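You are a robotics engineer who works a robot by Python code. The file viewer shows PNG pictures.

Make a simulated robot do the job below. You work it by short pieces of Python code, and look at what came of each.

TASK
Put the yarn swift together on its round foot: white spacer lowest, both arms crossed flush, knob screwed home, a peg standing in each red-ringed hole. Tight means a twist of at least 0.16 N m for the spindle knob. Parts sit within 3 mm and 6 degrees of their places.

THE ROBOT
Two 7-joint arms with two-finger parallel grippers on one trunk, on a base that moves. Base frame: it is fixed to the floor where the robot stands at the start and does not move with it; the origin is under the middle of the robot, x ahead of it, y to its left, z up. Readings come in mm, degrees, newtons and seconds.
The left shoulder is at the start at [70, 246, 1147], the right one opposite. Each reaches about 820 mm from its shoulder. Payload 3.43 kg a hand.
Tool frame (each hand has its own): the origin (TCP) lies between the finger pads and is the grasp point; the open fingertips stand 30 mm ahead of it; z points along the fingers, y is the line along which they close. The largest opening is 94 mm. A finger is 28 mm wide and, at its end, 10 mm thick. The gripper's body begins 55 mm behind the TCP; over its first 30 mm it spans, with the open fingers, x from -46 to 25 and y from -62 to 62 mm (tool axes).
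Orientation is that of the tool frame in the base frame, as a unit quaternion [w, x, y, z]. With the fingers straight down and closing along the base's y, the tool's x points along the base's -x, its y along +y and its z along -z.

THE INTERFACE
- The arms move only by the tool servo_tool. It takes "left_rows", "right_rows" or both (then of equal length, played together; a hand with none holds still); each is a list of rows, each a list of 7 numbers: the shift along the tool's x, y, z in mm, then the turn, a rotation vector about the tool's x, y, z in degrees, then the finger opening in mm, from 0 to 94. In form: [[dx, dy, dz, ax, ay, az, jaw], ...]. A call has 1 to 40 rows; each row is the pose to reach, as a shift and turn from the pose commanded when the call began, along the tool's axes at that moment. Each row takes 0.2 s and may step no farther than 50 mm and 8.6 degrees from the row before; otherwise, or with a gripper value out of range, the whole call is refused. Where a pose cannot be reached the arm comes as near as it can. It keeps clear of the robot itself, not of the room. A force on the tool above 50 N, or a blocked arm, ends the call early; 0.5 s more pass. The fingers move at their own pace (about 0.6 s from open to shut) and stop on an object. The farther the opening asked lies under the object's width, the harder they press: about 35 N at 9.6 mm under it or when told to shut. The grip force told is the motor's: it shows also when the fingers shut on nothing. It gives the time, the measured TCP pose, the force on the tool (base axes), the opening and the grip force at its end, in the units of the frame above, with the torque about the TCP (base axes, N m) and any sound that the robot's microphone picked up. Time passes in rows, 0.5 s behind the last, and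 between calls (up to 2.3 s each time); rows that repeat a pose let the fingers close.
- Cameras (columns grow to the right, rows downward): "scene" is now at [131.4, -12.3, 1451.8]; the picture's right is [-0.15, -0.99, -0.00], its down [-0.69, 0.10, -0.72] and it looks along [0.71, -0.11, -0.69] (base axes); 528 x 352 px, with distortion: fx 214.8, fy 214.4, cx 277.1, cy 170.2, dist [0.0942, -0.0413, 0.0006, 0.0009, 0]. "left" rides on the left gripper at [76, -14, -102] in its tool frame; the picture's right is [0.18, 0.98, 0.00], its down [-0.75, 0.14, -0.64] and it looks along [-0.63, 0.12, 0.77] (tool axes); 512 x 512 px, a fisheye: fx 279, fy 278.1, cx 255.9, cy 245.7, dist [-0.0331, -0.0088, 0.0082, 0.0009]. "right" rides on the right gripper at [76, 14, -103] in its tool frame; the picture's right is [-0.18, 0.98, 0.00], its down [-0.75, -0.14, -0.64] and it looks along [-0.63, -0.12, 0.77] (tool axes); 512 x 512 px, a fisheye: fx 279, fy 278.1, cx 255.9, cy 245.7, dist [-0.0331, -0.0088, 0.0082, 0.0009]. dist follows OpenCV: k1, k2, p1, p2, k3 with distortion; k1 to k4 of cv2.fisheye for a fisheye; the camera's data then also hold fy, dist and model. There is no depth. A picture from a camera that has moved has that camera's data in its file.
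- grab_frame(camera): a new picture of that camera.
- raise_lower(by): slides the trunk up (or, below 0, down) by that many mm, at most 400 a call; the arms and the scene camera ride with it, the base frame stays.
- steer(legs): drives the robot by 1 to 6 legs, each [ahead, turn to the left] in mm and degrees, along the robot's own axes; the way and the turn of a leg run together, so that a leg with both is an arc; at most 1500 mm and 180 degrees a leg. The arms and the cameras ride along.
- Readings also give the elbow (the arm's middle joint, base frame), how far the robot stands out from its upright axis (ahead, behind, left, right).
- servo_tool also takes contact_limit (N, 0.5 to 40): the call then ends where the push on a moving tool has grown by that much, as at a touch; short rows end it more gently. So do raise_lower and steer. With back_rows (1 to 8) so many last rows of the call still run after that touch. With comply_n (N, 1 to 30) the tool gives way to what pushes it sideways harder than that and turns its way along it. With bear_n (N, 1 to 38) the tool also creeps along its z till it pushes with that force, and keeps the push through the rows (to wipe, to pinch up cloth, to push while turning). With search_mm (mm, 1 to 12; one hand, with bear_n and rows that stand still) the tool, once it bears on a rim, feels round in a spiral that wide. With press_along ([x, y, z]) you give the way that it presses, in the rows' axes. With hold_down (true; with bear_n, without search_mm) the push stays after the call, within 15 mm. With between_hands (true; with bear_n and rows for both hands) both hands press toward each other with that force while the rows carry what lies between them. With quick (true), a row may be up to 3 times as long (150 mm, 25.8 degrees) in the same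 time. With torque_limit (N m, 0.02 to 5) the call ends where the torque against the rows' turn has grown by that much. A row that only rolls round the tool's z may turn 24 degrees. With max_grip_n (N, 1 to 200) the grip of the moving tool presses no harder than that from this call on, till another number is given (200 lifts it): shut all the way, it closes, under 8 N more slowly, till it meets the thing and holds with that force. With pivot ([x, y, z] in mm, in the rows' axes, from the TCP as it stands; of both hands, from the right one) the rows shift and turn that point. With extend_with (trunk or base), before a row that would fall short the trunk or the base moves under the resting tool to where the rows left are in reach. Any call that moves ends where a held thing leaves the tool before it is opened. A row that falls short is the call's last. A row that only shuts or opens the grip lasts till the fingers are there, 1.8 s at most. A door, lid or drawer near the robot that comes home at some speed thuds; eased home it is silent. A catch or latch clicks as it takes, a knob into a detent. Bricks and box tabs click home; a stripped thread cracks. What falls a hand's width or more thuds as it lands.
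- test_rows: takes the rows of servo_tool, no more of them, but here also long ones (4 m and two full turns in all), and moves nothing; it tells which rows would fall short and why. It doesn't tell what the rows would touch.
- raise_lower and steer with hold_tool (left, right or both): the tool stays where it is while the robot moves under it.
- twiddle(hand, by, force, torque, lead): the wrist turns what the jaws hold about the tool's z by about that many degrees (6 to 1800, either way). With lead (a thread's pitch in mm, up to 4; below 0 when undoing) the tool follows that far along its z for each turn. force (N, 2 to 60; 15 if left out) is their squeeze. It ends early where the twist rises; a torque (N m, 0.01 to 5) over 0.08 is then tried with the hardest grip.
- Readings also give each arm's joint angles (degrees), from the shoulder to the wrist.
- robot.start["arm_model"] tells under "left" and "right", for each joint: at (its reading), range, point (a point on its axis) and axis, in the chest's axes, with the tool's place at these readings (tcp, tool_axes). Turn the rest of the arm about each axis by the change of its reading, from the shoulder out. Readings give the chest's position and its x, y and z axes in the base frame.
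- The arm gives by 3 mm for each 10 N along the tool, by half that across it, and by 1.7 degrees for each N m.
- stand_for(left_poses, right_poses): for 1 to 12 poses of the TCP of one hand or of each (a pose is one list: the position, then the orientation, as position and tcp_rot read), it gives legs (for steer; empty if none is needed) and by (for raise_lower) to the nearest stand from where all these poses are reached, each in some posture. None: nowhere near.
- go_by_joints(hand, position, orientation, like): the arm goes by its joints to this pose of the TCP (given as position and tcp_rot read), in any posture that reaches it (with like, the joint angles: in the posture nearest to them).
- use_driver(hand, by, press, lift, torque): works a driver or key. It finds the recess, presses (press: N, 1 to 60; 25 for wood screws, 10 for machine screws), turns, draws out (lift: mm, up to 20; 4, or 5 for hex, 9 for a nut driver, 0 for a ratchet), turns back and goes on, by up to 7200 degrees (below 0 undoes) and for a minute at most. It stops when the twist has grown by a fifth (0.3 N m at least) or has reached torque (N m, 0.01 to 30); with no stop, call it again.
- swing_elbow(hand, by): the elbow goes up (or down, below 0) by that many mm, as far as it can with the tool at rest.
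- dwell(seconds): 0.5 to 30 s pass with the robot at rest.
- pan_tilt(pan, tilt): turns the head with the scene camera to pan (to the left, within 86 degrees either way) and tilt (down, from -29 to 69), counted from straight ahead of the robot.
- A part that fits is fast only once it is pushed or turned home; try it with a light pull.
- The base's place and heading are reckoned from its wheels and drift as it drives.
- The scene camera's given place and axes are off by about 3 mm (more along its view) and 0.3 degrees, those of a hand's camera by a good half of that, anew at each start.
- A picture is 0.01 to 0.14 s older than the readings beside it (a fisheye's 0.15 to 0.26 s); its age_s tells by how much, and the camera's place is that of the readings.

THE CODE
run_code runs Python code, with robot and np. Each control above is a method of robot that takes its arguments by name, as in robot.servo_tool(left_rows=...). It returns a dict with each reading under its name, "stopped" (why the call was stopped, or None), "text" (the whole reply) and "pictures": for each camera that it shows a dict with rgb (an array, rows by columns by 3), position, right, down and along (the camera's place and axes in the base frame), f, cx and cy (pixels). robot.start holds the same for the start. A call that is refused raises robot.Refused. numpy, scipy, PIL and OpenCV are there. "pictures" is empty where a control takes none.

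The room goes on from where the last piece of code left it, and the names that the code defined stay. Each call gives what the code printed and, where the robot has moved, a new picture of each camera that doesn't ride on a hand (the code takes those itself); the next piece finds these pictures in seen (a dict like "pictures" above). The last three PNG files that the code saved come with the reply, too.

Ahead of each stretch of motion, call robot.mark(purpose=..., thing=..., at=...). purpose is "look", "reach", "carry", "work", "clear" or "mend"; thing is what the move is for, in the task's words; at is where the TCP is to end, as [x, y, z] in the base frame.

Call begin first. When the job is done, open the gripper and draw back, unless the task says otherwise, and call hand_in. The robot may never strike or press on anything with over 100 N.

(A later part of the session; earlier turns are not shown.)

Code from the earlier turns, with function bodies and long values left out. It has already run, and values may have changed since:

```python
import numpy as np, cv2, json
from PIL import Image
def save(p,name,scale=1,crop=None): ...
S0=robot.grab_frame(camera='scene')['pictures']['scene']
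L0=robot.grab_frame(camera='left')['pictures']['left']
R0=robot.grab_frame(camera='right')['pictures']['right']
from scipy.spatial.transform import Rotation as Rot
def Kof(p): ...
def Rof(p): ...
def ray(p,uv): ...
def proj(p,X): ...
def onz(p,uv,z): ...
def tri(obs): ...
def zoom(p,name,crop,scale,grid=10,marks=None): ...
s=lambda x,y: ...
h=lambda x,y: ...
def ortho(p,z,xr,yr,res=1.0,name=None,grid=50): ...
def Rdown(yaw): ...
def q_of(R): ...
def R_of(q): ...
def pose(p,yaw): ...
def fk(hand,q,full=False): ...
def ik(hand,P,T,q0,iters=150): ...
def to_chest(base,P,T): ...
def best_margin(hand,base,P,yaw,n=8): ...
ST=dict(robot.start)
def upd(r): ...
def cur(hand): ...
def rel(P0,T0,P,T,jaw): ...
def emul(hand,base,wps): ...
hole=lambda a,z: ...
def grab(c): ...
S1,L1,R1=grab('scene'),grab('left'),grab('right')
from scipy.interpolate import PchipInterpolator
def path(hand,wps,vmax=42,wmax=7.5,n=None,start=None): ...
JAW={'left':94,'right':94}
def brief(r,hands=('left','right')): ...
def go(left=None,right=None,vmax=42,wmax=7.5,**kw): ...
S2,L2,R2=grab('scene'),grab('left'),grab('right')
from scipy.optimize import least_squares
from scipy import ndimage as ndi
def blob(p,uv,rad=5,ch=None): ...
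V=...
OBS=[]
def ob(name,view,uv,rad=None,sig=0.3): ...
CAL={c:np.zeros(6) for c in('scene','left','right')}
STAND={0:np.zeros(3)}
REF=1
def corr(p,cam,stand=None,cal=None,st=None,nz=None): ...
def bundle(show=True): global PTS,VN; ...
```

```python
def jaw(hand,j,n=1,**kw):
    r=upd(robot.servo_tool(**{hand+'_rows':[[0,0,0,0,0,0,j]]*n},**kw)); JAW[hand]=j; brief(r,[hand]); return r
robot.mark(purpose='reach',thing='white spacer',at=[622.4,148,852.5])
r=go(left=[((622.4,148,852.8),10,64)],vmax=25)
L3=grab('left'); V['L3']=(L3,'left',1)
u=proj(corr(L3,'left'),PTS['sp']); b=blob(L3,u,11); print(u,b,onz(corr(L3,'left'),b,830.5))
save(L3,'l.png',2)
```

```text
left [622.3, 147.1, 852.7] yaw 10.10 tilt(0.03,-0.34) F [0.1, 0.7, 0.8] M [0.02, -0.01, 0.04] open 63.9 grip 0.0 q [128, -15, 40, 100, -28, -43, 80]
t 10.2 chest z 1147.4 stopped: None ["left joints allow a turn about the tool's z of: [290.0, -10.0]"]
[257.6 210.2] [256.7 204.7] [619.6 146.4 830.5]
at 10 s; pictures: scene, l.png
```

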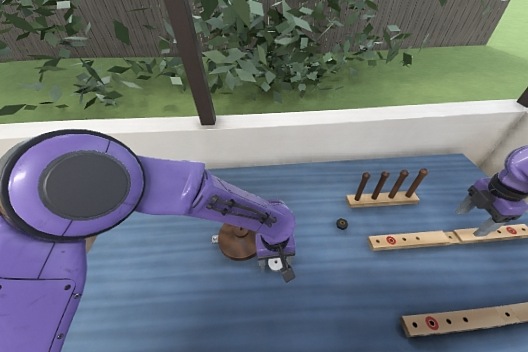

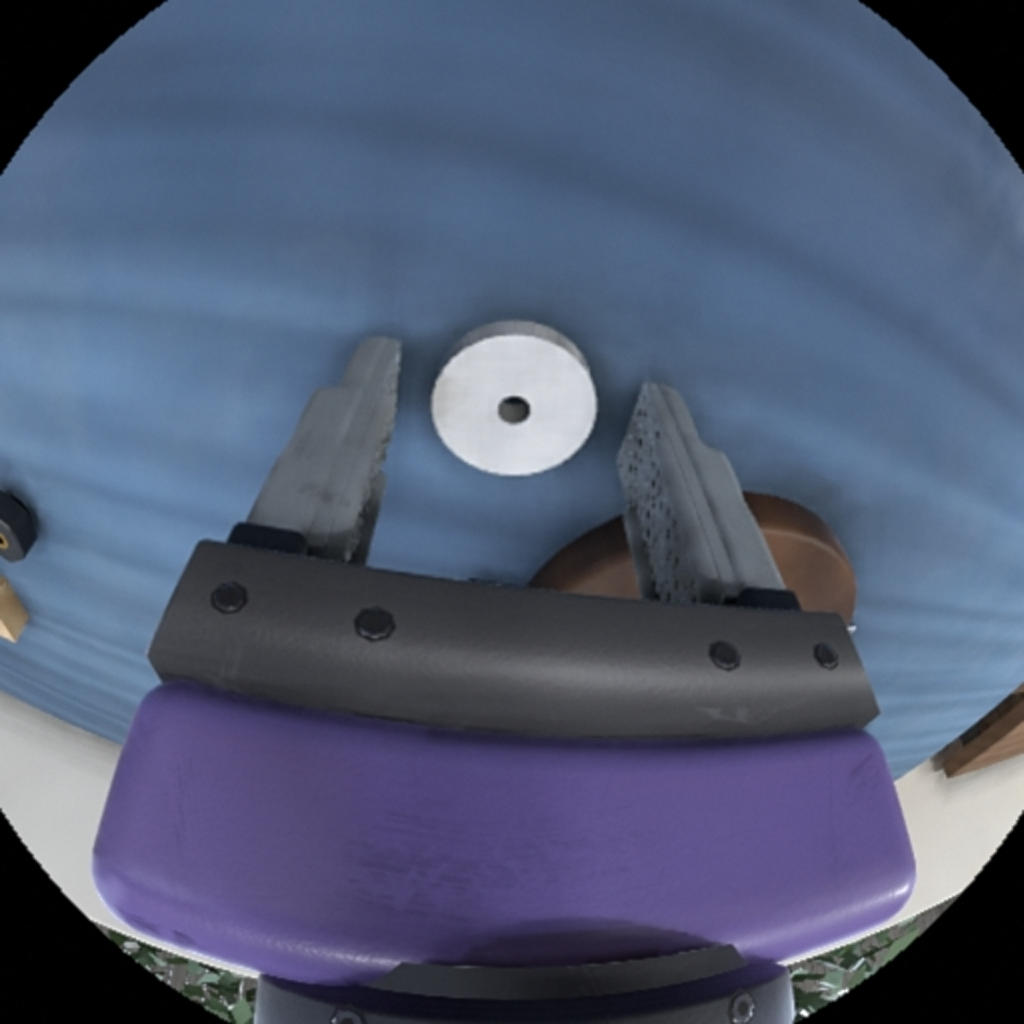

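```python
L3b=grab('left'); print(blob(L3b,b,11),L3b['position'],L3['position'],L3b['age_s'],L3['age_s'],L3b['along'].round(4).tolist(),L3['along'].round(4).tolist())
def cam_in_tool(p,P,T): return T.T@(p['position']-P), T.T@Rof(p)
print(cam_in_tool(L3,*cur('left'))[0],cam_in_tool(L3,*cur('left'))[1].round(4).tolist())
def samp(p,uv,ch=0):
    g=np.ascontiguousarray(p['rgb'][...,ch].astype(np.float32)) if isinstance(ch,int) else np.ascontiguousarray((p['rgb'].astype(np.float32)@np.array(ch,np.float32)))
    return ndi.map_coordinates(g,[uv[:,1],uv[:,0]],order=1,mode='nearest')
def circ(p,c,r,w=3,ch=0,sign=-1,angs=None,it=2,fixr=False):
    """fit a horizontal circle; sign -1: darker outside"""
    c=np.array(c,float); angs=np.radians(np.arange(0,360,5) if angs is None else angs)
    for _ in range(it):
        E=[]
        for a in angs:
            rr=np.linspace(max(r-w,0.05),r+w,61); P=c+np.c_[rr*np.cos(a),rr*np.sin(a),0*rr]
            g=ndi.gaussian_filter1d(samp(p,proj(p,P),ch),3,order=1,mode='nearest')*sign
            k=g.argmax(); lo=k;hi=k
            while lo>0 and g[lo-1]>0.3*g[k]: lo-=1
            while hi<60 and g[hi+1]>0.3*g[k]: hi+=1
            ww=np.maximum(g[lo:hi+1],1e-9); E.append((P[lo:hi+1]*ww[:,None]).sum(0)/ww.sum())
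        E=np.array(E)
        f=lambda x:np.hypot(E[:,0]-x[0],E[:,1]-x[1])-(r if fixr else x[2])
        sol=least_squares(f,[c[0],c[1],r],loss='cauchy',f_scale=0.2); c[:2]=sol.x[:2]; r=r if fixr else sol.x[2]
    return c,round(float(r),2),round(float(np.median(np.abs(sol.fun))),2),proj(p,E)
for nm,c0 in (('L2',PTS['sp']),('L3',(619.6,146.4,830.8)),('R1',PTS['sp'])):
    p=corr(V[nm][0],V[nm][1]); print(nm,circ(p,c0,22.5,angs=np.arange(-90,110,5) if nm!='R1' else np.arange(-30,160,5))[:3],circ(p,c0,22.5)[:3],p['position'])
ob('sp','L3',b,11)
bundle(False); print(PTS['sp'],PTS['nc'],{k:v.round(2).tolist() for k,v in VN.items()})
```

```text
[256.7 204.4] [547.4 119.  955.4] [547.4 119.  955.4] 0.217 0.217 [0.6016, 0.2194, -0.7681] [0.6016, 0.2194, -0.7681]
[  78.7  -15.1 -102.6] [[0.18, -0.7545, -0.6311], [0.9837, 0.1383, 0.1151], [0.0004, -0.6416, 0.7671]]
L2 (array([622.7, 148. , 830.8]), 22.07, 0.05) (array([622.7, 148. , 830.8]), 22.08, 0.06) [ 548.5  118.4 1025.5]
L3 (array([619.5, 146.3, 830.8]), 21.4, 0.04) (array([619.4, 146.3, 830.8]), 21.44, 0.05) [548.8 120.  954.3]
R1 (array([622.3, 148.3, 830.8]), 22.21, 0.09) (array([622.3, 148.2, 830.8]), 22.33, 0.09) [ 547.9  -17.3 1213.7]
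rms 0.42
scene [-0.19, 1.37, 2.94, -0.03, -0.28, -0.2] [1.45, 1.51, 1.62, 0.12, 0.11, 0.11]
left [1.46, 1.16, 1.27, 0.03, 0.23, 0.02] [0.84, 0.93, 1.27, 0.09, 0.12, 0.07]
right [1.73, 1.05, 0.54, -0.13, -0.01, -0.03] [0.71, 0.94, 1.09, 0.11, 0.08, 0.08]
{0: array([ 1.1, -0.4,  0.3])}
[622.2 149.  827.2] [ 524.9 -397.1  838.5] {'L0': [0.06, 0.06, -0.02, 0.03, -0.02, 0.03], 'L1': [-0.01, 0.02, -0.01, 0.01, 0.0, -0.0], 'L2': [-0.39, -0.34, -0.21, -0.06, 0.11, -0.01], 'L3': [0.37, 0.32, 0.25, 0.04, -0.06, 0.01], 'R0': [-0.05, -0.03, -0.02, -0.01, 0.02, -0.01], 'R1': [0.13, -0.01, 0.03, -0.01, -0.06, 0.03], 'R2': [-0.11, -0.03, 0.01, -0.0, 0.02, -0.02], 'S0': [-0.01, -0.03, 0.01, -0.03, -0.0, -0.02], 'S1': [0.02, 0.01, -0.03, 0.01, -0.01, 0.04], 'S2': [-0.02, 0.03, -0.01, 0.02, 0.02, 0.01]}
at 10 s; pictures: none, as the robot has not moved
```

```python
g=robot.grab_frame(camera='left'); print(g['text']); print(g.keys())
def Tfrom(yaw,tx,ty):
    return Rot.from_rotvec(np.radians([ty,-tx,0])).as_matrix()@Rdown(yaw)
for nm,p,P,T in [('L0',L0,[563.0,164.8,1173.1],R_of([0,.001,1,.001])),('L1',L1,[746.6,386.0,1173.7],R_of([0,-.091,.996,0])),('L2',L2,[620.9,145.3,924.1],Tfrom(9.98,.09,.24)),('L3',L3,*cur('left')),
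  ('R0',R0,[368.0,-210.8,1109.3],R_of([.002,-.001,1,.001])),('R1',R1,[622.3,-19.5,1109.3],R_of([0,-.093,.996,.001])),('R2',R2,[719.6,-377.9,944.7],Tfrom(96.97,.17,-.15)),('R3',grab('right'),*cur('right'))]:
    a,Rr=cam_in_tool(p,np.array(P),T); print(nm,a,Rot.from_matrix(Rr).as_euler('ZYX',degrees=True).round(2).tolist(),p['position'],P)
print(ST['text'])
```

```text
taken
dict_keys(['stopped', 'text', 'taken', 'pictures'])
L0 [  77.3  -14.5 -102.4] [79.28, -0.14, -39.97] [ 485.7  150.2 1275.5] [563.0, 164.8, 1173.1]
L1 [  78.2  -16.3 -101.3] [79.3, -0.04, -39.99] [ 672.6  355.8 1275. ] [746.6, 386.0, 1173.7]
L2 [  77.3  -14.3 -102.7] [79.39, -0.11, -39.86] [ 547.1  117.4 1026.6] [620.9, 145.3, 924.1]
L3 [  78.7  -15.1 -102.6] [79.63, -0.03, -39.91] [547.4 119.  955.4] [622.3 147.1 852.7]
R0 [  74.6   13.9 -103.9] [100.71, 0.03, -39.76] [ 293.  -197.3 1212.9] [368.0, -210.8, 1109.3]
R1 [  74.7   15.1 -103.5] [100.82, -0.01, -39.99] [ 546.1  -18.7 1212.8] [622.3, -19.5, 1109.3]
R2 [  77.3   12.3 -103.7] [100.43, -0.06, -39.92] [ 716.5 -455.8 1048.6] [719.6, -377.9, 944.7]
R3 [  77.1   12.3 -103.6] [100.43, -0.06, -39.93] [ 716.7 -455.7 1048.6] [ 719.9 -377.9  944.8]
clock: 10.2
left_position: [622.3, 147.1, 852.7]
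left_tcp_rot: [0.0, -0.088, 0.996, -0.003]
left_wrist_force: [0.1, 0.7, 0.8]
left_moment: [0.02, -0.01, 0.04]
left_opening: 63.9
left_gripper_force: 0.0
left_joint angles: [127.5, -14.7, 39.6, 99.5, -28.5, -42.8, 80.1]
left_elbow: [491.8, 324.2, 1297.5]
right_position: [719.9, -377.9, 944.8]
right_tcp_rot: [0.0, 0.749, -0.663, 0.002]
right_wrist_force: [0.2, 0.1, 0.6]
right_moment: [-0.01, 0.02, 0.0]
right_opening: 57.9
right_gripper_force: 0.0
right_joint angles: [149.1, 102.6, 38.4, 94.7, -59.2, -120.5, -48.5]
right_elbow: [386.9, -388.2, 1097.4]
left joints allow a turn about the tool's z of: [290.0, -10.0]
trunk travel left (down, up): [-727.0, 113.0]
robot x, y, heading: [225.6, 116.6, 10.5]
stands out: [456.0, 272.0, 312.0, 684.0]
chest position: [222.7, 121.0, 1147.4]
chest axes: [[0.9832, 0.1823, -0.0002], [-0.1823, 0.9832, 0.0003], [0.0003, -0.0002, 1.0]]
head pan, tilt: [-8.5, 44.0]
at 10 s; pictures: none, as the robot has not moved
```

```python
R3=grab('right'); V['R3']=(R3,'right',1)
for uv,rad in ((h(497,298),8),(h(433,56),9),(h(925,281),6),(h(542,503),7)):
    b2=blob(R2,uv,rad); b3=blob(R3,blob(R3,uv,rad+3),rad); print(b2,b3)
L3c=grab('left'); print(blob(L3c,b,11),L3c['age_s'],R3['age_s'])
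Image.fromarray(np.dstack([R2['rgb'][...,0],R3['rgb'][...,0],R3['rgb'][...,0]])).resize((1024,1024)).save('a.png')
```

```text
[248. 149.] [249.2 148.3]
[216.   28.1] [217.2  26.9]
[462.3 140.4] [463.5 139.9]
[270.7 251.1] [271.8 250.7]
[256.7 204.4] 0.217 0.245
at 10 s; pictures: a.png
```

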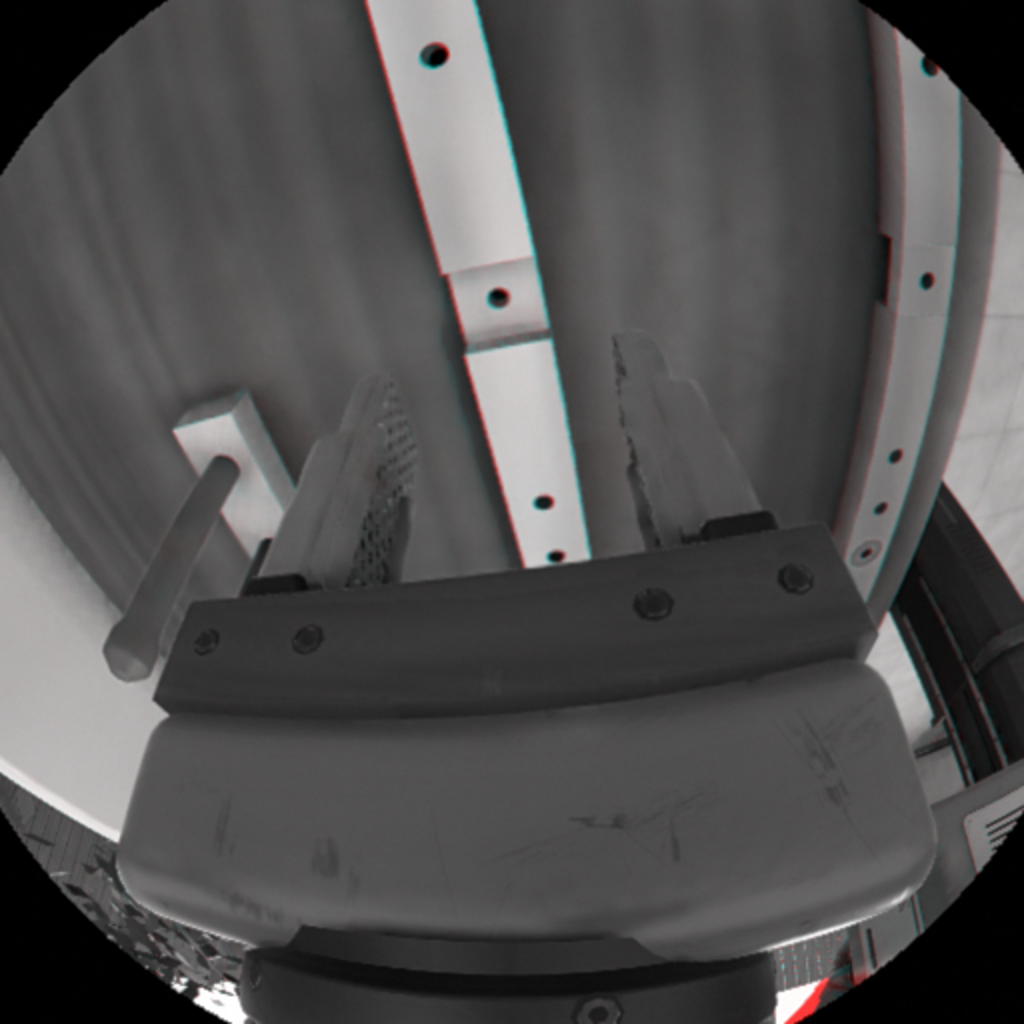

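```python
r=upd(robot.dwell(seconds=0.5)); brief(r)
L3d=grab('left'); print(blob(L3d,b,11),L3d['position'])
p=corr(L3d,'left'); print(circ(p,(620,147,830.8),22)[:3])
zoom(L3d,'a.png',(160,140,360,300),6);
```

```text
left [621.9, 147.2, 852.6] yaw 10.10 tilt(0.14,-0.33) F [0.7, 0.0, 0.4] M [0.0, -0.01, -0.03] open 63.9 grip 0.0 q [128, -15, 40, 100, -28, -43, 80]
right [719.8, -377.9, 944.7] yaw 96.97 tilt(0.17,-0.15) F [0.4, -0.4, 0.0] M [-0.01, -0.02, -0.01] open 57.9 grip 0.0 q [149, 103, 38, 95, -59, -120, -48]
t 10.7 chest z 1147.5 stopped: None []
[256.1 208.5] [547.  119.1 955.3]
(array([621.4, 148.3, 830.8]), 22.14, 0.05)
at 11 s; pictures: scene, a.png
```

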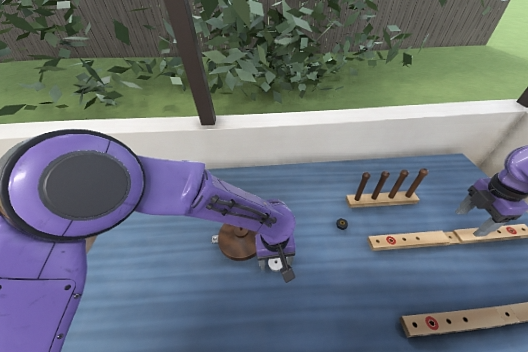

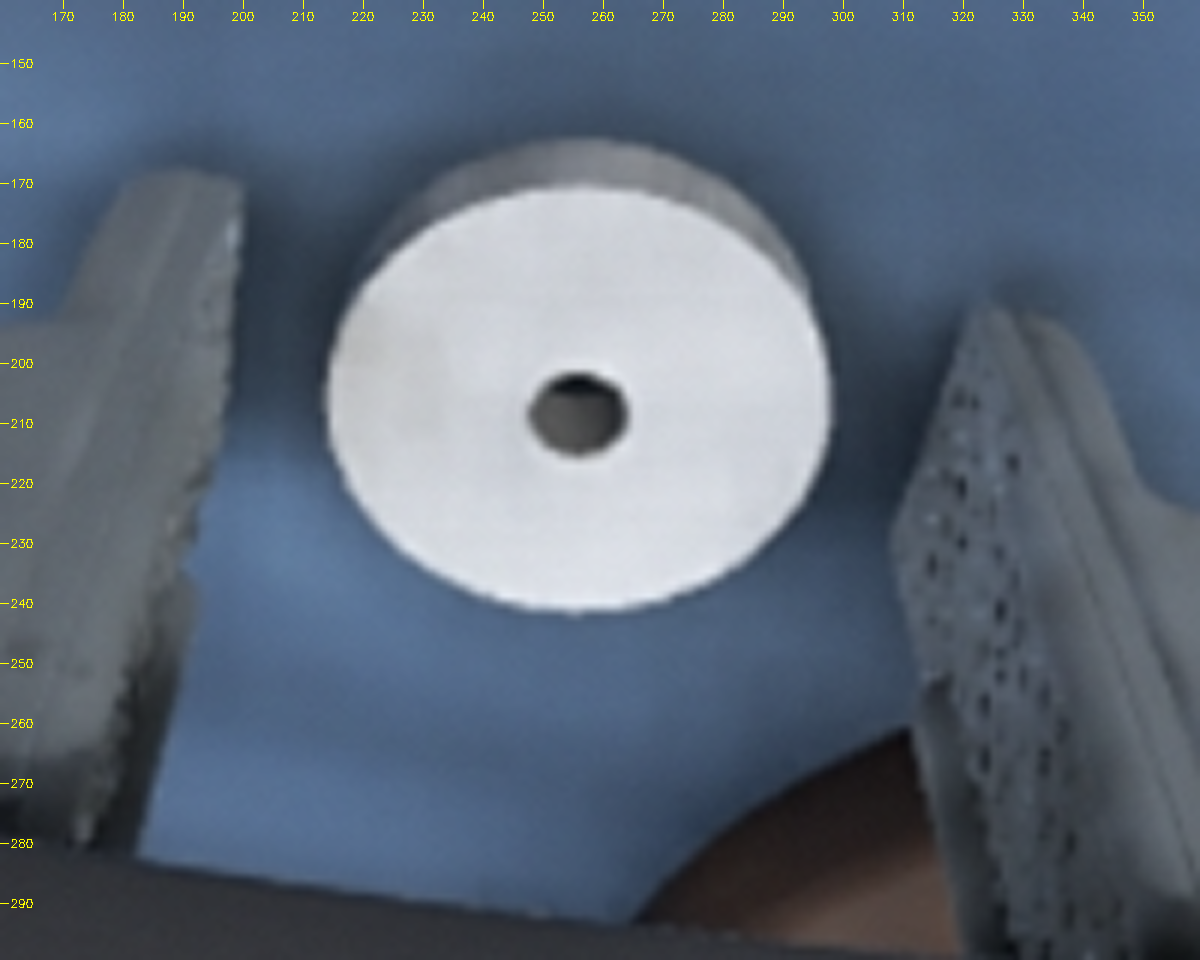

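```python
V['L3']=(L3d,'left',1); OBS[:]=[o for o in OBS if o[1] not in('L3','L2')]
ob('sp','L3',(256.1,208.5),11)
for o in [o for o in OBS if o[1]=='R2']:
    OBS.remove(o) if False else None
old=[o for o in OBS if o[1]=='R2']; OBS[:]=[o for o in OBS if o[1]!='R2']
for o in old: ob(o[0],'R3',o[2]+[1.15,-0.5],{'n3':5,'n4':5,'nc':6,'f4':7,'fc':8,'f5':9}.get(o[0]))
def settle():
    return upd(robot.dwell(seconds=0.5))
def snap(name,cam,stand=None):
    p=grab(cam); V[name]=(p,cam,REF if stand is None else stand)
    if cam!='scene': p['tcp']=cur(cam)
    return p
r=jaw('left',30)
L4=snap('L4','left')
if 40<r['left_opening']<47:
    robot.mark(purpose='carry',thing='white spacer',at=[699,255,902])
    go(left=[((626,148,905),10,30),((712,200,962),10,30)],vmax=35)
    brief(settle(),['left'])
    L5=snap('L5','left'); save(L5,'l.png',2)
save(L4,'a.png',2)
```

```text
left [622.1, 147.0, 852.5] yaw 10.10 tilt(0.13,-0.22) F [-0.4, -0.2, -0.6] M [-0.05, -0.02, 0.0] open 42.7 grip 34.9 q [128, -15, 40, 100, -28, -43, 80]
t 11.3 chest z 1147.5 stopped: None ["left joints allow a turn about the tool's z of: [290.0, -10.0]"]
left [711.9, 200.9, 963.2] yaw 9.87 tilt(-0.12,0.10) F [-0.5, -0.9, 0.0] M [-0.01, 0.0, -0.03] open 42.7 grip 34.9 q [130, -2, 42, 86, -18, -67, 71]
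t 13.1 chest z 1147.4 stopped: None ["left joints allow a turn about the tool's z of: [300.0, -80.0]"]
left [711.9, 200.9, 963.2] yaw 9.87 tilt(-0.13,0.22) F [-0.5, 0.1, 0.1] M [-0.03, 0.01, 0.04] open 42.7 grip 35.3 q [130, -2, 42, 86, -18, -67, 71]
t 13.6 chest z 1147.4 stopped: None []
at 14 s; pictures: scene, l.png, a.png
```

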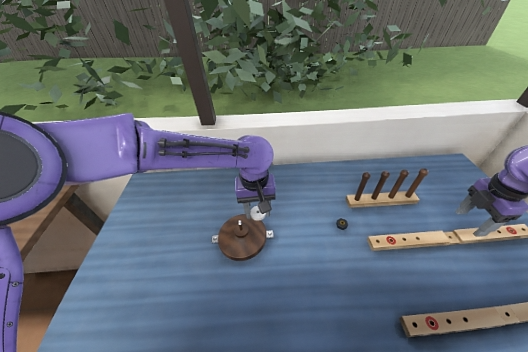

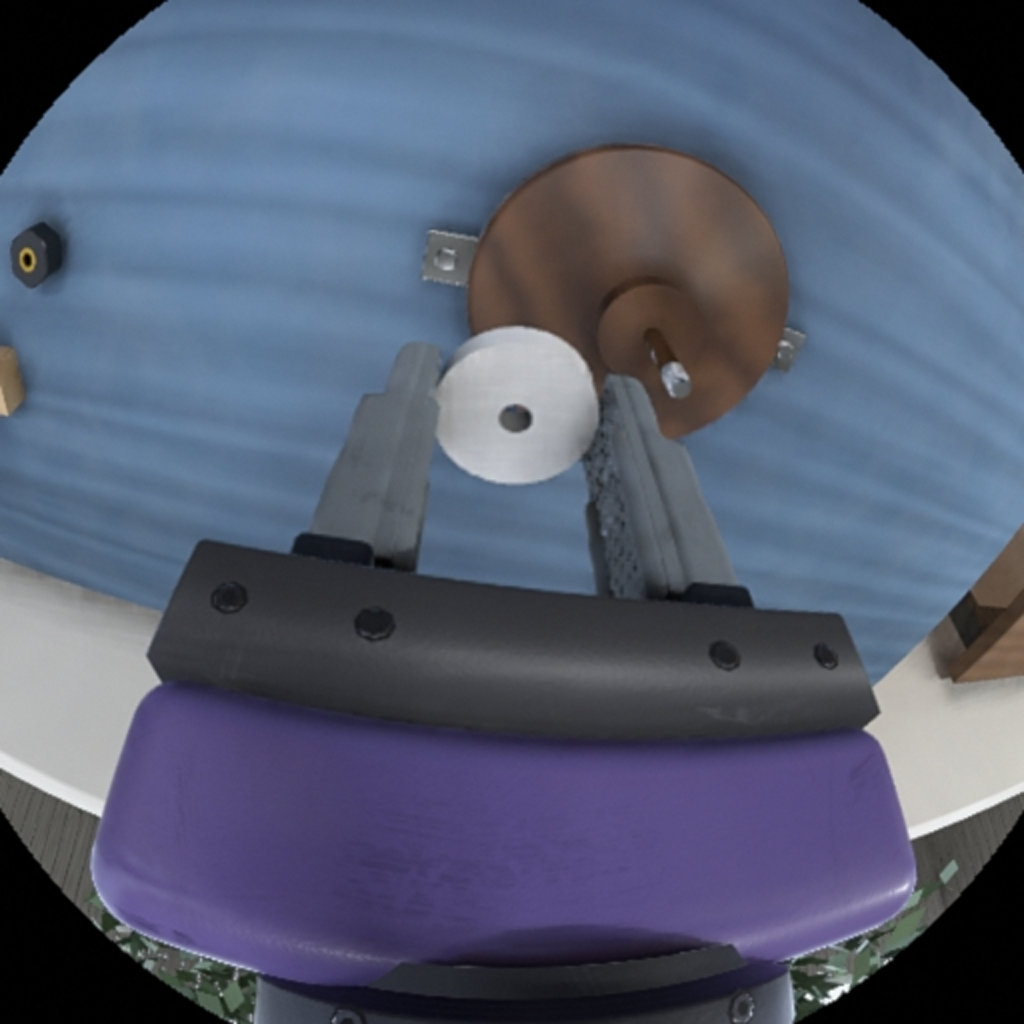

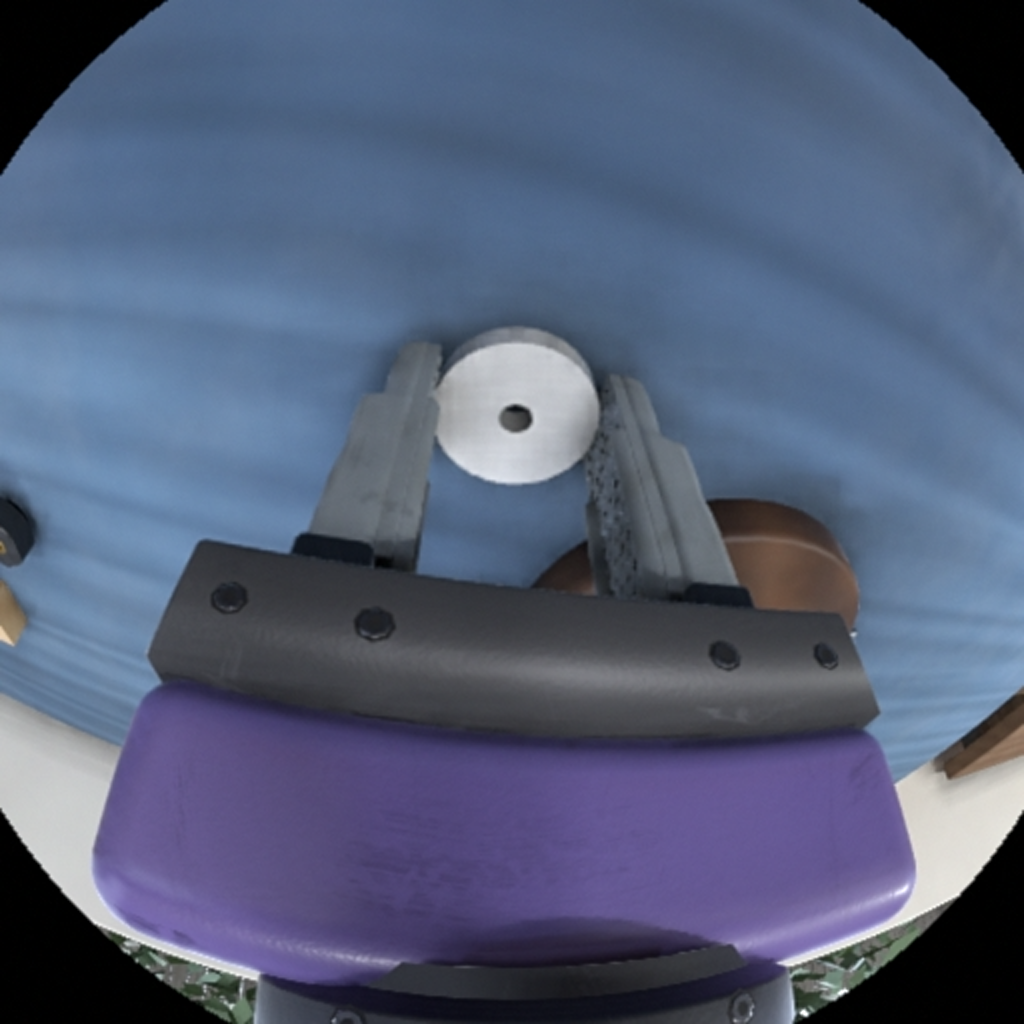

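```python
ob('kn','L5',h(28,260),3.5); ob('scr','L5',h(447,259),None,0.7)
bundle(False); print(PTS['sp'],PTS['nc'],PTS['kn'])
print(cam_in_tool(L5,*cur('left'))[0],cam_in_tool(L4,*L4['tcp'])[0],cam_in_tool(L3d,np.array([621.9,147.2,852.6]),Tfrom(10.1,.14,-.33))[0])
def cv(nm): return corr(V[nm][0],V[nm][1],V[nm][2])
for nm in ('L5','L1','R1','S1','L0'):
    p=cv(nm); a0=np.degrees(np.arctan2(255-p['position'][1],699-p['position'][0]))
    angs=np.arange(a0-70,a0+70,4) if nm!='L5' else np.arange(50,120,2)
    for z in (838,842): print(nm,z,circ(p,(699,255,z),72,w=5,ch=(1,0,-1),angs=angs)[:3])
zoom(L5,'a.png',(290,130,365,210),13);
```

```text
rms 0.35
scene [0.34, 1.07, 3.54, -0.01, -0.23, -0.17] [1.43, 1.48, 1.63, 0.12, 0.11, 0.11]
left [0.8, 0.86, 1.95, -0.01, 0.16, -0.01] [0.78, 0.9, 1.32, 0.09, 0.11, 0.07]
right [1.18, 1.54, 0.43, -0.15, -0.03, 0.02] [0.69, 0.98, 1.11, 0.11, 0.08, 0.08]
{0: array([1.1, 0.3, 0.2])}
[622.  147.7 829.8] [ 524.8 -397.2  839.4] [752.5 -61.  839.6]
[  78.5  -15.5 -102.2] [  78.6  -14.9 -102.8] [  78.5  -15.2 -102.7]
L5 838 (array([699.1, 255.8, 838. ]), 73.88, 0.07)
L5 842 (array([698. , 254.2, 842. ]), 72.68, 0.08)
L1 838 (array([700. , 256.1, 838. ]), 74.22, 0.11)
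L1 842 (array([699.8, 257. , 842. ]), 73.54, 0.11)
R1 838 (array([699., 255., 838.]), 73.82, 0.09)
R1 842 (array([697.8, 253.2, 842. ]), 72.71, 0.13)
S1 838 (array([700.1, 255.6, 838. ]), 72.54, 0.11)
S1 842 (array([698.8, 255.1, 842. ]), 72.22, 0.06)
L0 838 (array([699.2, 255.6, 838. ]), 73.85, 0.14)
L0 842 (array([697.8, 255. , 842. ]), 72.88, 0.1)
at 14 s; pictures: a.png
```

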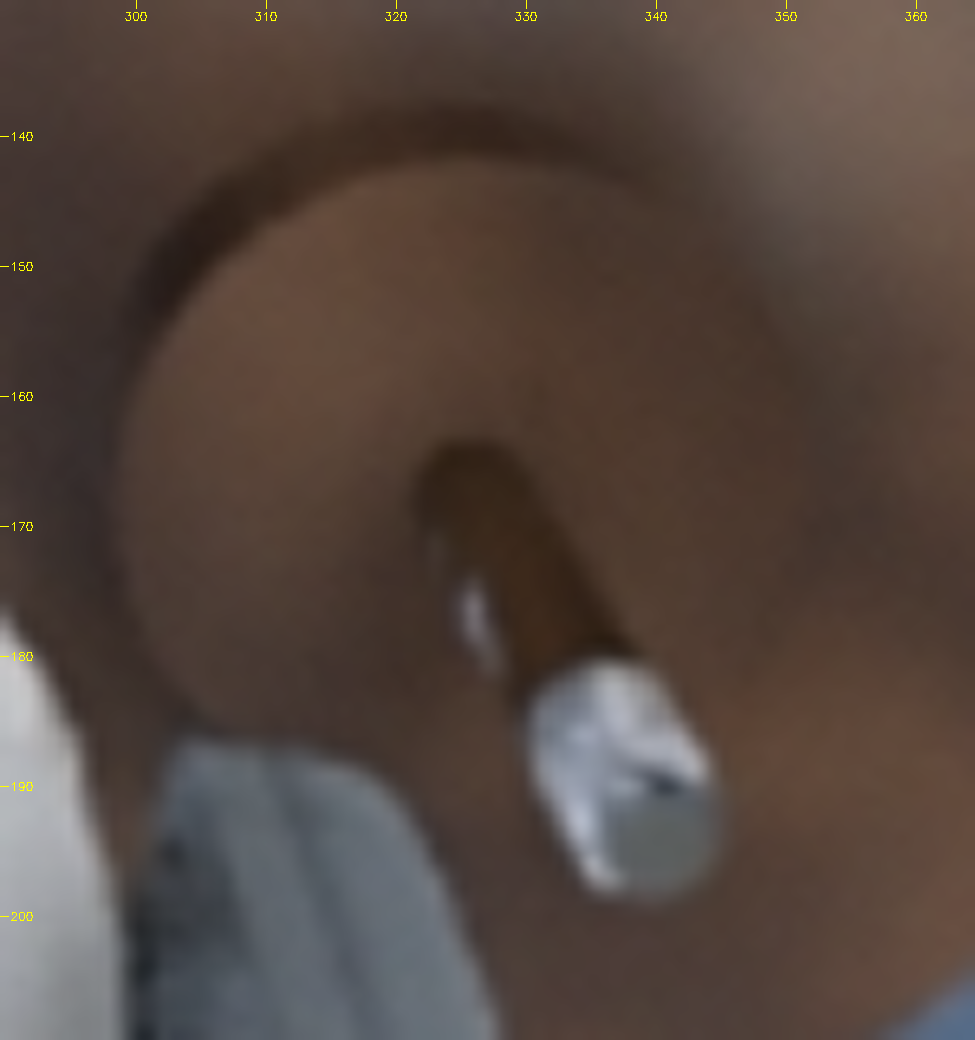

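```python
p=cv('L5')
def zat(p,uv,xy):
    d=ray(p,uv);o=p['position']; t=((np.array(xy)-o[:2])@d[:2])/(d[:2]@d[:2]); return o+t*d
SP=np.array([699.3,255.9])
print('top',zat(p,(339.8,194),SP),'base',zat(p,(326.2,168.2),SP),'thread start',zat(p,(336,186),SP))
for z in (864,867,870): print(z,circ(p,(699.3,255.9,z),20,w=2.5,angs=np.arange(170,290,3))[:3])
P,T=cur('left')
zs=829.8+ (L5['position'][2]-L4['position'][2])
c=circ(p,(P[0],P[1],zs),22,angs=np.arange(-60,75,3),ch=2); print(c[:3])
c2=circ(p,c[0],4.3,w=2,sign=1,ch=2); print(c2[:3], 'tcp',P)
```

```text
top [699.3 255.9 908.9] base [699.2 256.  867.3] thread start [699.1 256.1 897.8]
864 (array([699.5, 256.4, 864. ]), 21.68, 0.05)
867 (array([698.5, 255. , 867. ]), 21.28, 0.05)
870 (array([697.7, 253.9, 870. ]), 21.02, 0.06)
(array([711.8, 202.4, 940.1]), 22.08, 0.07)
(array([711.8, 202.4, 940.1]), 4.33, 0.05) tcp [711.9 200.9 963.2]
at 14 s; pictures: none, as the robot has not moved
```

```python
go(left=[((699.4,254.4,948),10,30)],vmax=25)
brief(settle(),['left'])
L6=snap('L6','left'); p=cv('L6')
zs=829.8+ (L6['position'][2]-L4['position'][2])
P,T=cur('left')
c2=circ(p,(P[0],P[1]+1.5,zs),4.3,w=2,sign=1,ch=2,it=3); print(c2[:3],cam_in_tool(L6,P,T)[0])
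f=circ(p,(699,255,837.7),74,w=4,ch=(1,0,-1),angs=np.r_[80:130:2,250:290:2,0:20:2]); print(f[:3])
zoom(L6,'a.png',(130,60,390,300),4,marks=f[3],grid=20);
```

```text
left [698.7, 254.6, 945.7] yaw 9.87 tilt(-0.12,0.10) F [0.2, 0.5, -0.3] M [-0.02, 0.02, -0.02] open 42.7 grip 35.2 q [131, 5, 39, 94, -23, -62, 68]
t 14.9 chest z 1145.3 stopped: None ["left joints allow a turn about the tool's z of: [300.0, -110.0]"]
left [698.8, 254.6, 945.8] yaw 9.87 tilt(-0.21,-0.25) F [-0.2, -0.2, -0.2] M [0.02, 0.02, -0.03] open 42.7 grip 35.4 q [131, 5, 39, 95, -23, -62, 68]
t 15.4 chest z 1145.3 stopped: None []
(array([701.6, 256.4, 924. ]), 4.33, 0.04) [  75.8  -15.3 -103.2]
(array([700.8, 255.8, 837.7]), 73.74, 0.11)
at 15 s; pictures: scene, a.png
```

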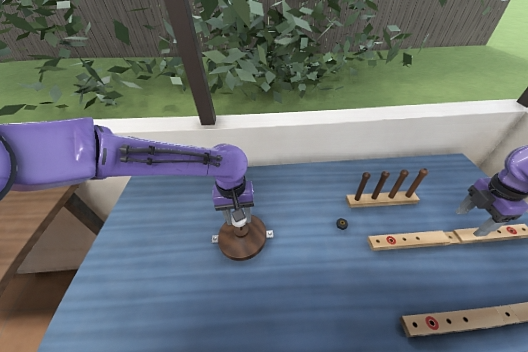

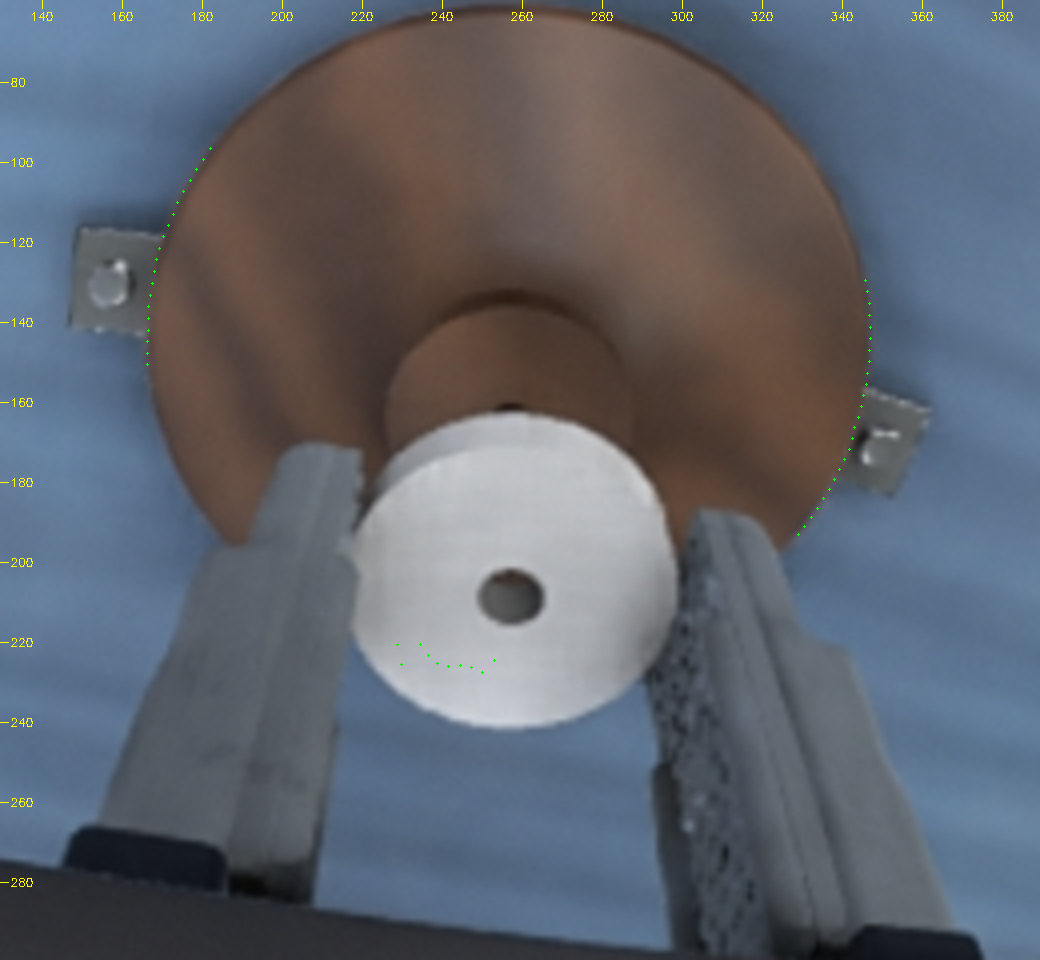

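```python
print(circ(p,(700.8,255.8,864.5),21.55,w=2.5,angs=np.arange(140,245,3),fixr=True)[:3])
def shift(hand,ds,j=None,rots=None,**kw):
    """rows from base-frame shifts (and base-frame rotation vectors, degrees)"""
    P,T=cur(hand); j=JAW[hand] if j is None else j
    js=[j]*len(ds) if np.isscalar(j) else j
    rows=[[float(v) for v in np.r_[T.T@np.array(d,float),T.T@np.array(rots[i] if rots is not None else [0,0,0],float),js[i]]] for i,d in enumerate(ds)]
    r=upd(robot.servo_tool(**{hand+'_rows':rows},**kw)); JAW[hand]=js[-1]; brief(r,[hand]); return r
r=shift('left',[(-0.5,-0.5,-z) for z in (1,3,5,7,10,15,20,25,30,35,40,43,46,48,49.5)],contact_limit=5)
L7=snap('L7','left'); zoom(L7,'a.png',(130,60,390,300),4,grid=20);
```

```text
(array([701.4, 256.3, 864.5]), 21.55, 0.09)
left [699.5, 254.1, 941.0] yaw 9.87 tilt(-0.21,-0.25) F [1.1, 0.0, 0.1] M [0.03, -0.02, 0.01] open 42.7 grip 35.3 q [131, 5, 38, 94, -24, -61, 67]
t 17.2 chest z 1145.3 stopped: stopped in row 6 (left hand): the force on the tool changed by as much as was asked; the commanded pose now lies on the row's line, as far along as the tool got ["left joints allow a turn about the tool's z of: [300.0, -110.0]", "stopped in row 6 (left hand): the force on the tool changed by as much as was asked; the commanded pose now lies on the row's line, as far along as the tool got"]
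at 17 s; pictures: scene, a.png
```

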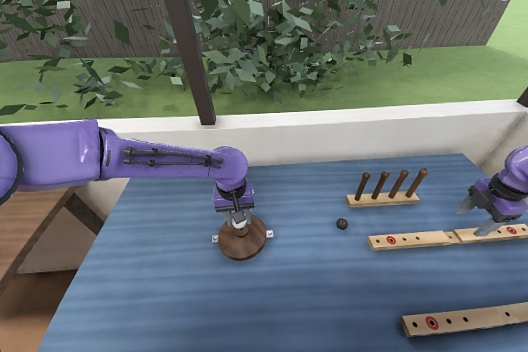

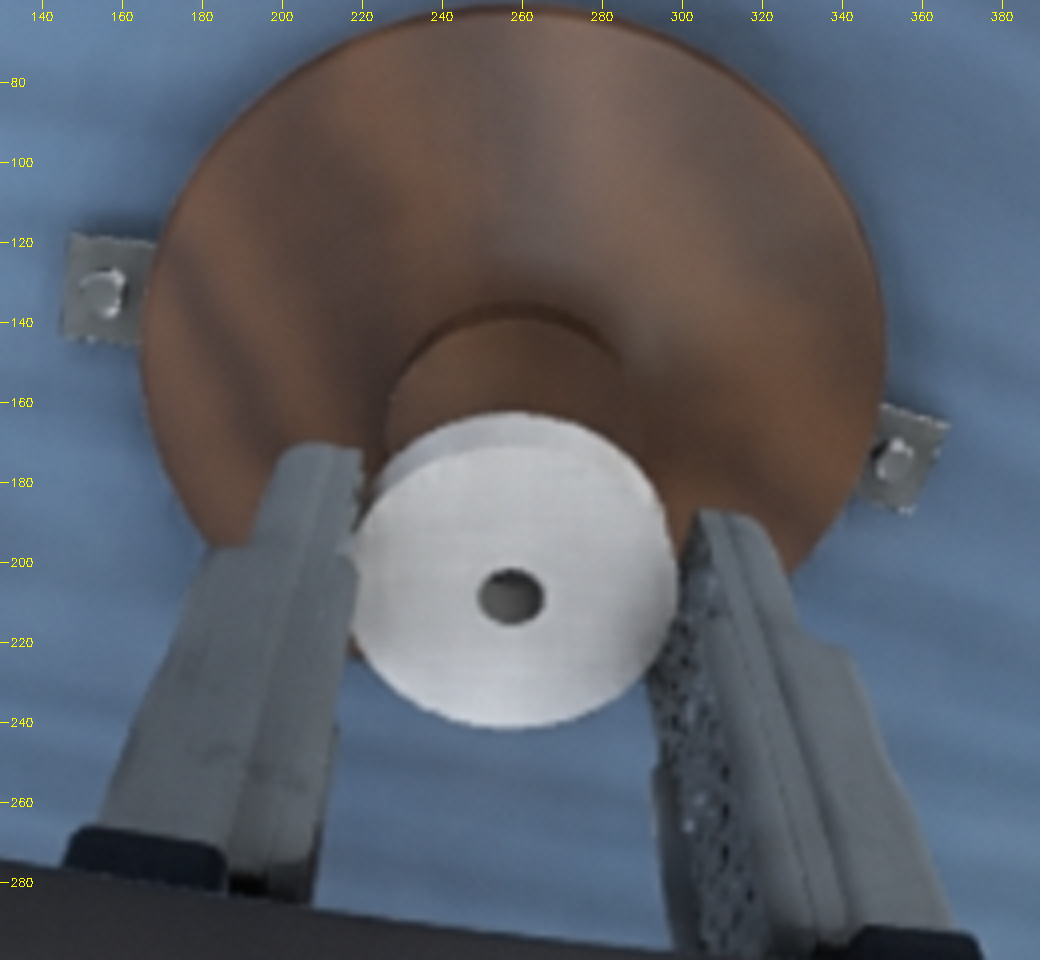

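```python
def align_left(nm):
    p=cv(nm); zs=829.8+ (V[nm][0]['position'][2]-L4['position'][2]); P,T=V[nm][0]['tcp']
    c2=circ(p,onz(p,(257.3,208.5),zs),4.3,w=2,sign=1,ch=2,it=3); print(nm,'hole',c2[0].round(2).tolist(),c2[1],'cam',V[nm][0]['position'],cam_in_tool(V[nm][0],P,T)[0])
    f=circ(p,(700,255,837.7),74,w=4,ch=(1,0,-1),angs=np.r_[62:130:2,250:322:2],it=3); print('foot',f[0].round(2).tolist(),f[1:3])
    g=circ(p,(f[0][0],f[0][1],865),21.55,w=2.5,angs=np.arange(140,245,3),fixr=True); print('hub',g[0].round(2).tolist(),g[1:3])
align_left('L6');align_left('L7')
print(circ(cv('L5'),(699,255,837.7),74,w=4,ch=(1,0,-1),angs=np.r_[36:140:2],it=3)[:3])
```

```text
L6 hole [701.58, 256.41, 924.0] 4.33 cam [ 627.1  227.  1049.4] [  75.8  -15.3 -103.2]
foot [701.09, 255.77, 837.7] (73.79, 0.09)
hub [701.22, 256.22, 865.0] (21.55, 0.1)
L7 hole [699.74, 255.71, 918.3] 4.32 cam [ 625.2  226.5 1043.7] [  78.4  -14.8 -102.3]
foot [699.72, 256.24, 837.7] (74.69, 0.09)
hub [699.49, 256.22, 865.0] (21.55, 0.09)
(array([699. , 256. , 837.7]), 73.91, 0.11)
at 17 s; pictures: none, as the robot has not moved
```

```python
r=upd(robot.servo_tool(left_rows=[[0,0,0,0,0,0,30]]*5,bear_n=6,search_mm=3)); brief(r,['left'])
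L8=snap('L8','left'); zoom(L8,'a.png',(130,60,390,300),4,grid=20);
```

```text
left [701.1, 254.7, 897.5] yaw 9.98 tilt(-0.43,-0.38) F [-1.2, -0.3, 0.3] M [0.02, 0.0, 0.01] open 42.7 grip 35.2 q [126, 2, 35, 93, -26, -55, 66]
t 27.1 chest z 1145.1 stopped: stopped in row 5 (left hand): it sank and bears again, or is held from two sides; the commanded pose is now the measured one ["left joints allow a turn about the tool's z of: [270.0, -100.0]", 'the left tool went since the first touch: [0.8, 0.9, -31.0]', 'stopped in row 5 (left hand): it sank and bears again, or is held from two sides; the commanded pose is now the measured one']
at 27 s; pictures: scene, a.png
```

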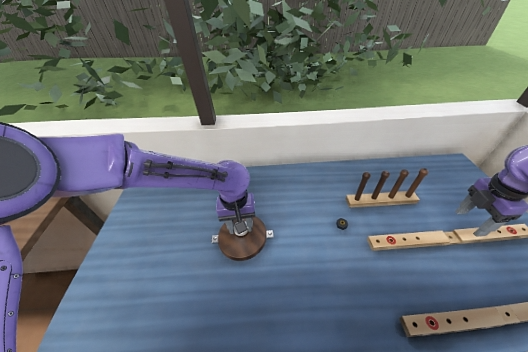

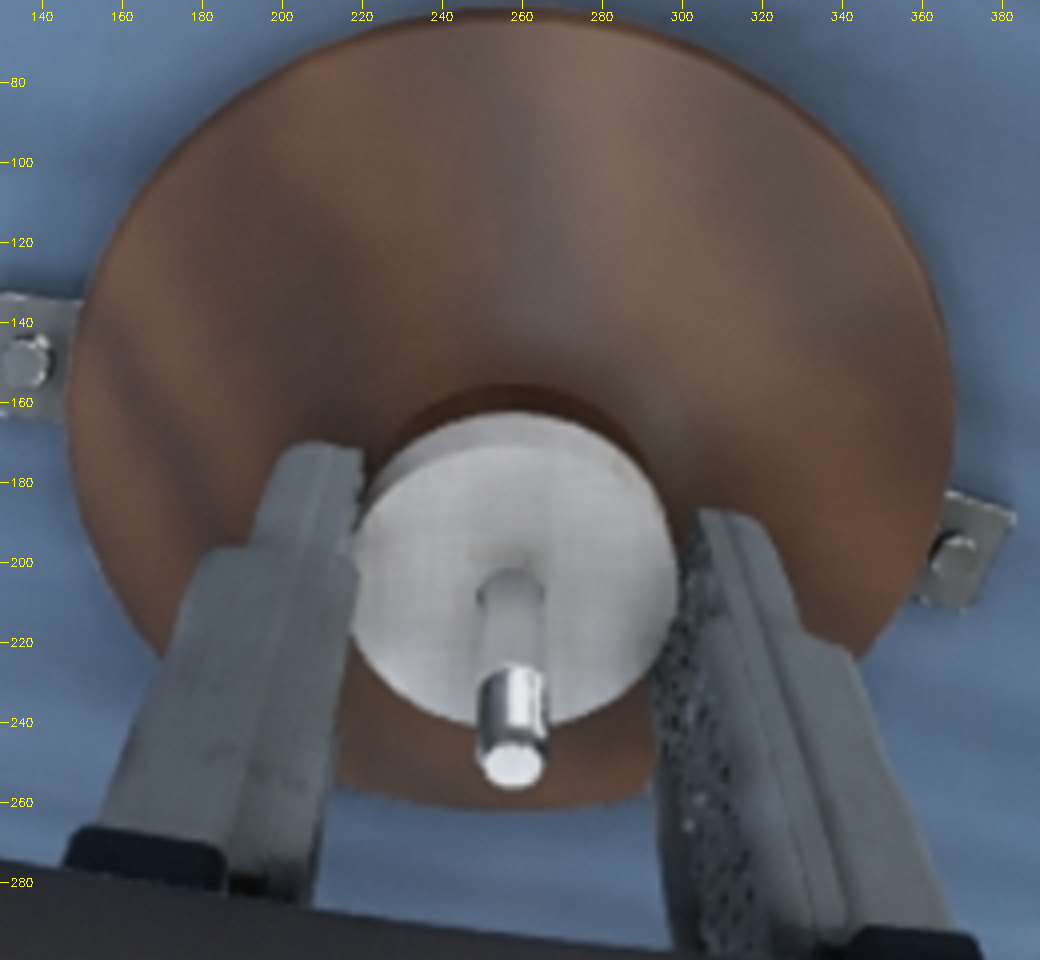

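```python
def Rpitch(yaw,pitch): return Rot.from_euler('z',yaw,degrees=True).as_matrix()@Rot.from_euler('y',-pitch,degrees=True).as_matrix()@Rdown(0)
P,T=cur('left')
JAW['left']=60
W=[((P[0],P[1],965),10,70),((640,375,1000),Rpitch(-25,18),94),((562,468,1000),Rpitch(-57,42),94)]
rows=[[0,0,0,0,0,0,60]]+path('left',W)
t=robot.test_rows(left_rows=rows)['text']; print(t,len(rows))
if 'every row' in t:
    robot.mark(purpose='clear',thing='white spacer',at=[562,468,1000])
    r=upd(robot.servo_tool(left_rows=rows)); JAW['left']=94; brief(r)
    L9=snap('L9','left'); save(L9,'l.png',2)
    R4=snap('R4','right'); print(R4['position'],R3['position'])
    ortho(cv('R4'),839.4,(680,780),(-520,-220),0.2,'a.png',grid=20)
    print({k:v for k,v in PTS.items()})
```

```text
every row is in reach 15
left [560.9, 469.7, 997.3] yaw -56.95 tilt(21.26,-32.28) F [0.2, 0.0, 0.8] M [0.0, -0.02, -0.02] open 93.8 grip 0.0 q [152, 113, 35, 131, -50, -88, -14]
right [719.8, -377.7, 944.9] yaw 96.97 tilt(0.17,-0.15) F [0.0, -0.1, -0.1] M [-0.02, -0.02, -0.02] open 57.9 grip 0.1 q [149, 102, 39, 95, -59, -121, -48]
t 30.9 chest z 1145.7 stopped: None ["left joints allow a turn about the tool's z of: [170.0, -190.0]"]
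[ 716.7 -455.6 1048.8] [ 716.7 -455.7 1048.6]
{'f1': array([ 694.6, -153. ,  839.2]), 'f2': array([ 701. , -192.9,  838.7]), 'f3': array([ 705.6, -232.3,  839.4]), 'f4': array([ 711.6, -271.8,  839.7]), 'f5': array([ 741.5, -479.5,  841.6]), 'fc': array([ 726.8, -375.7,  829.5]), 'kn': array([752.5, -61. , 839.6]), 'n1': array([ 494.7, -173.6,  839.2]), 'n2': array([ 500.2, -213.2,  839.4]), 'n3': array([ 505.4, -253.1,  839.3]), 'n4': array([ 510.8, -292.8,  839.4]), 'nc': array([ 524.8, -397.2,  839.4]), 'scr': array([710.6, 171.4, 825.8]), 'sp': array([622. , 147.7, 829.8])}
at 31 s; pictures: scene, l.png, a.png
```

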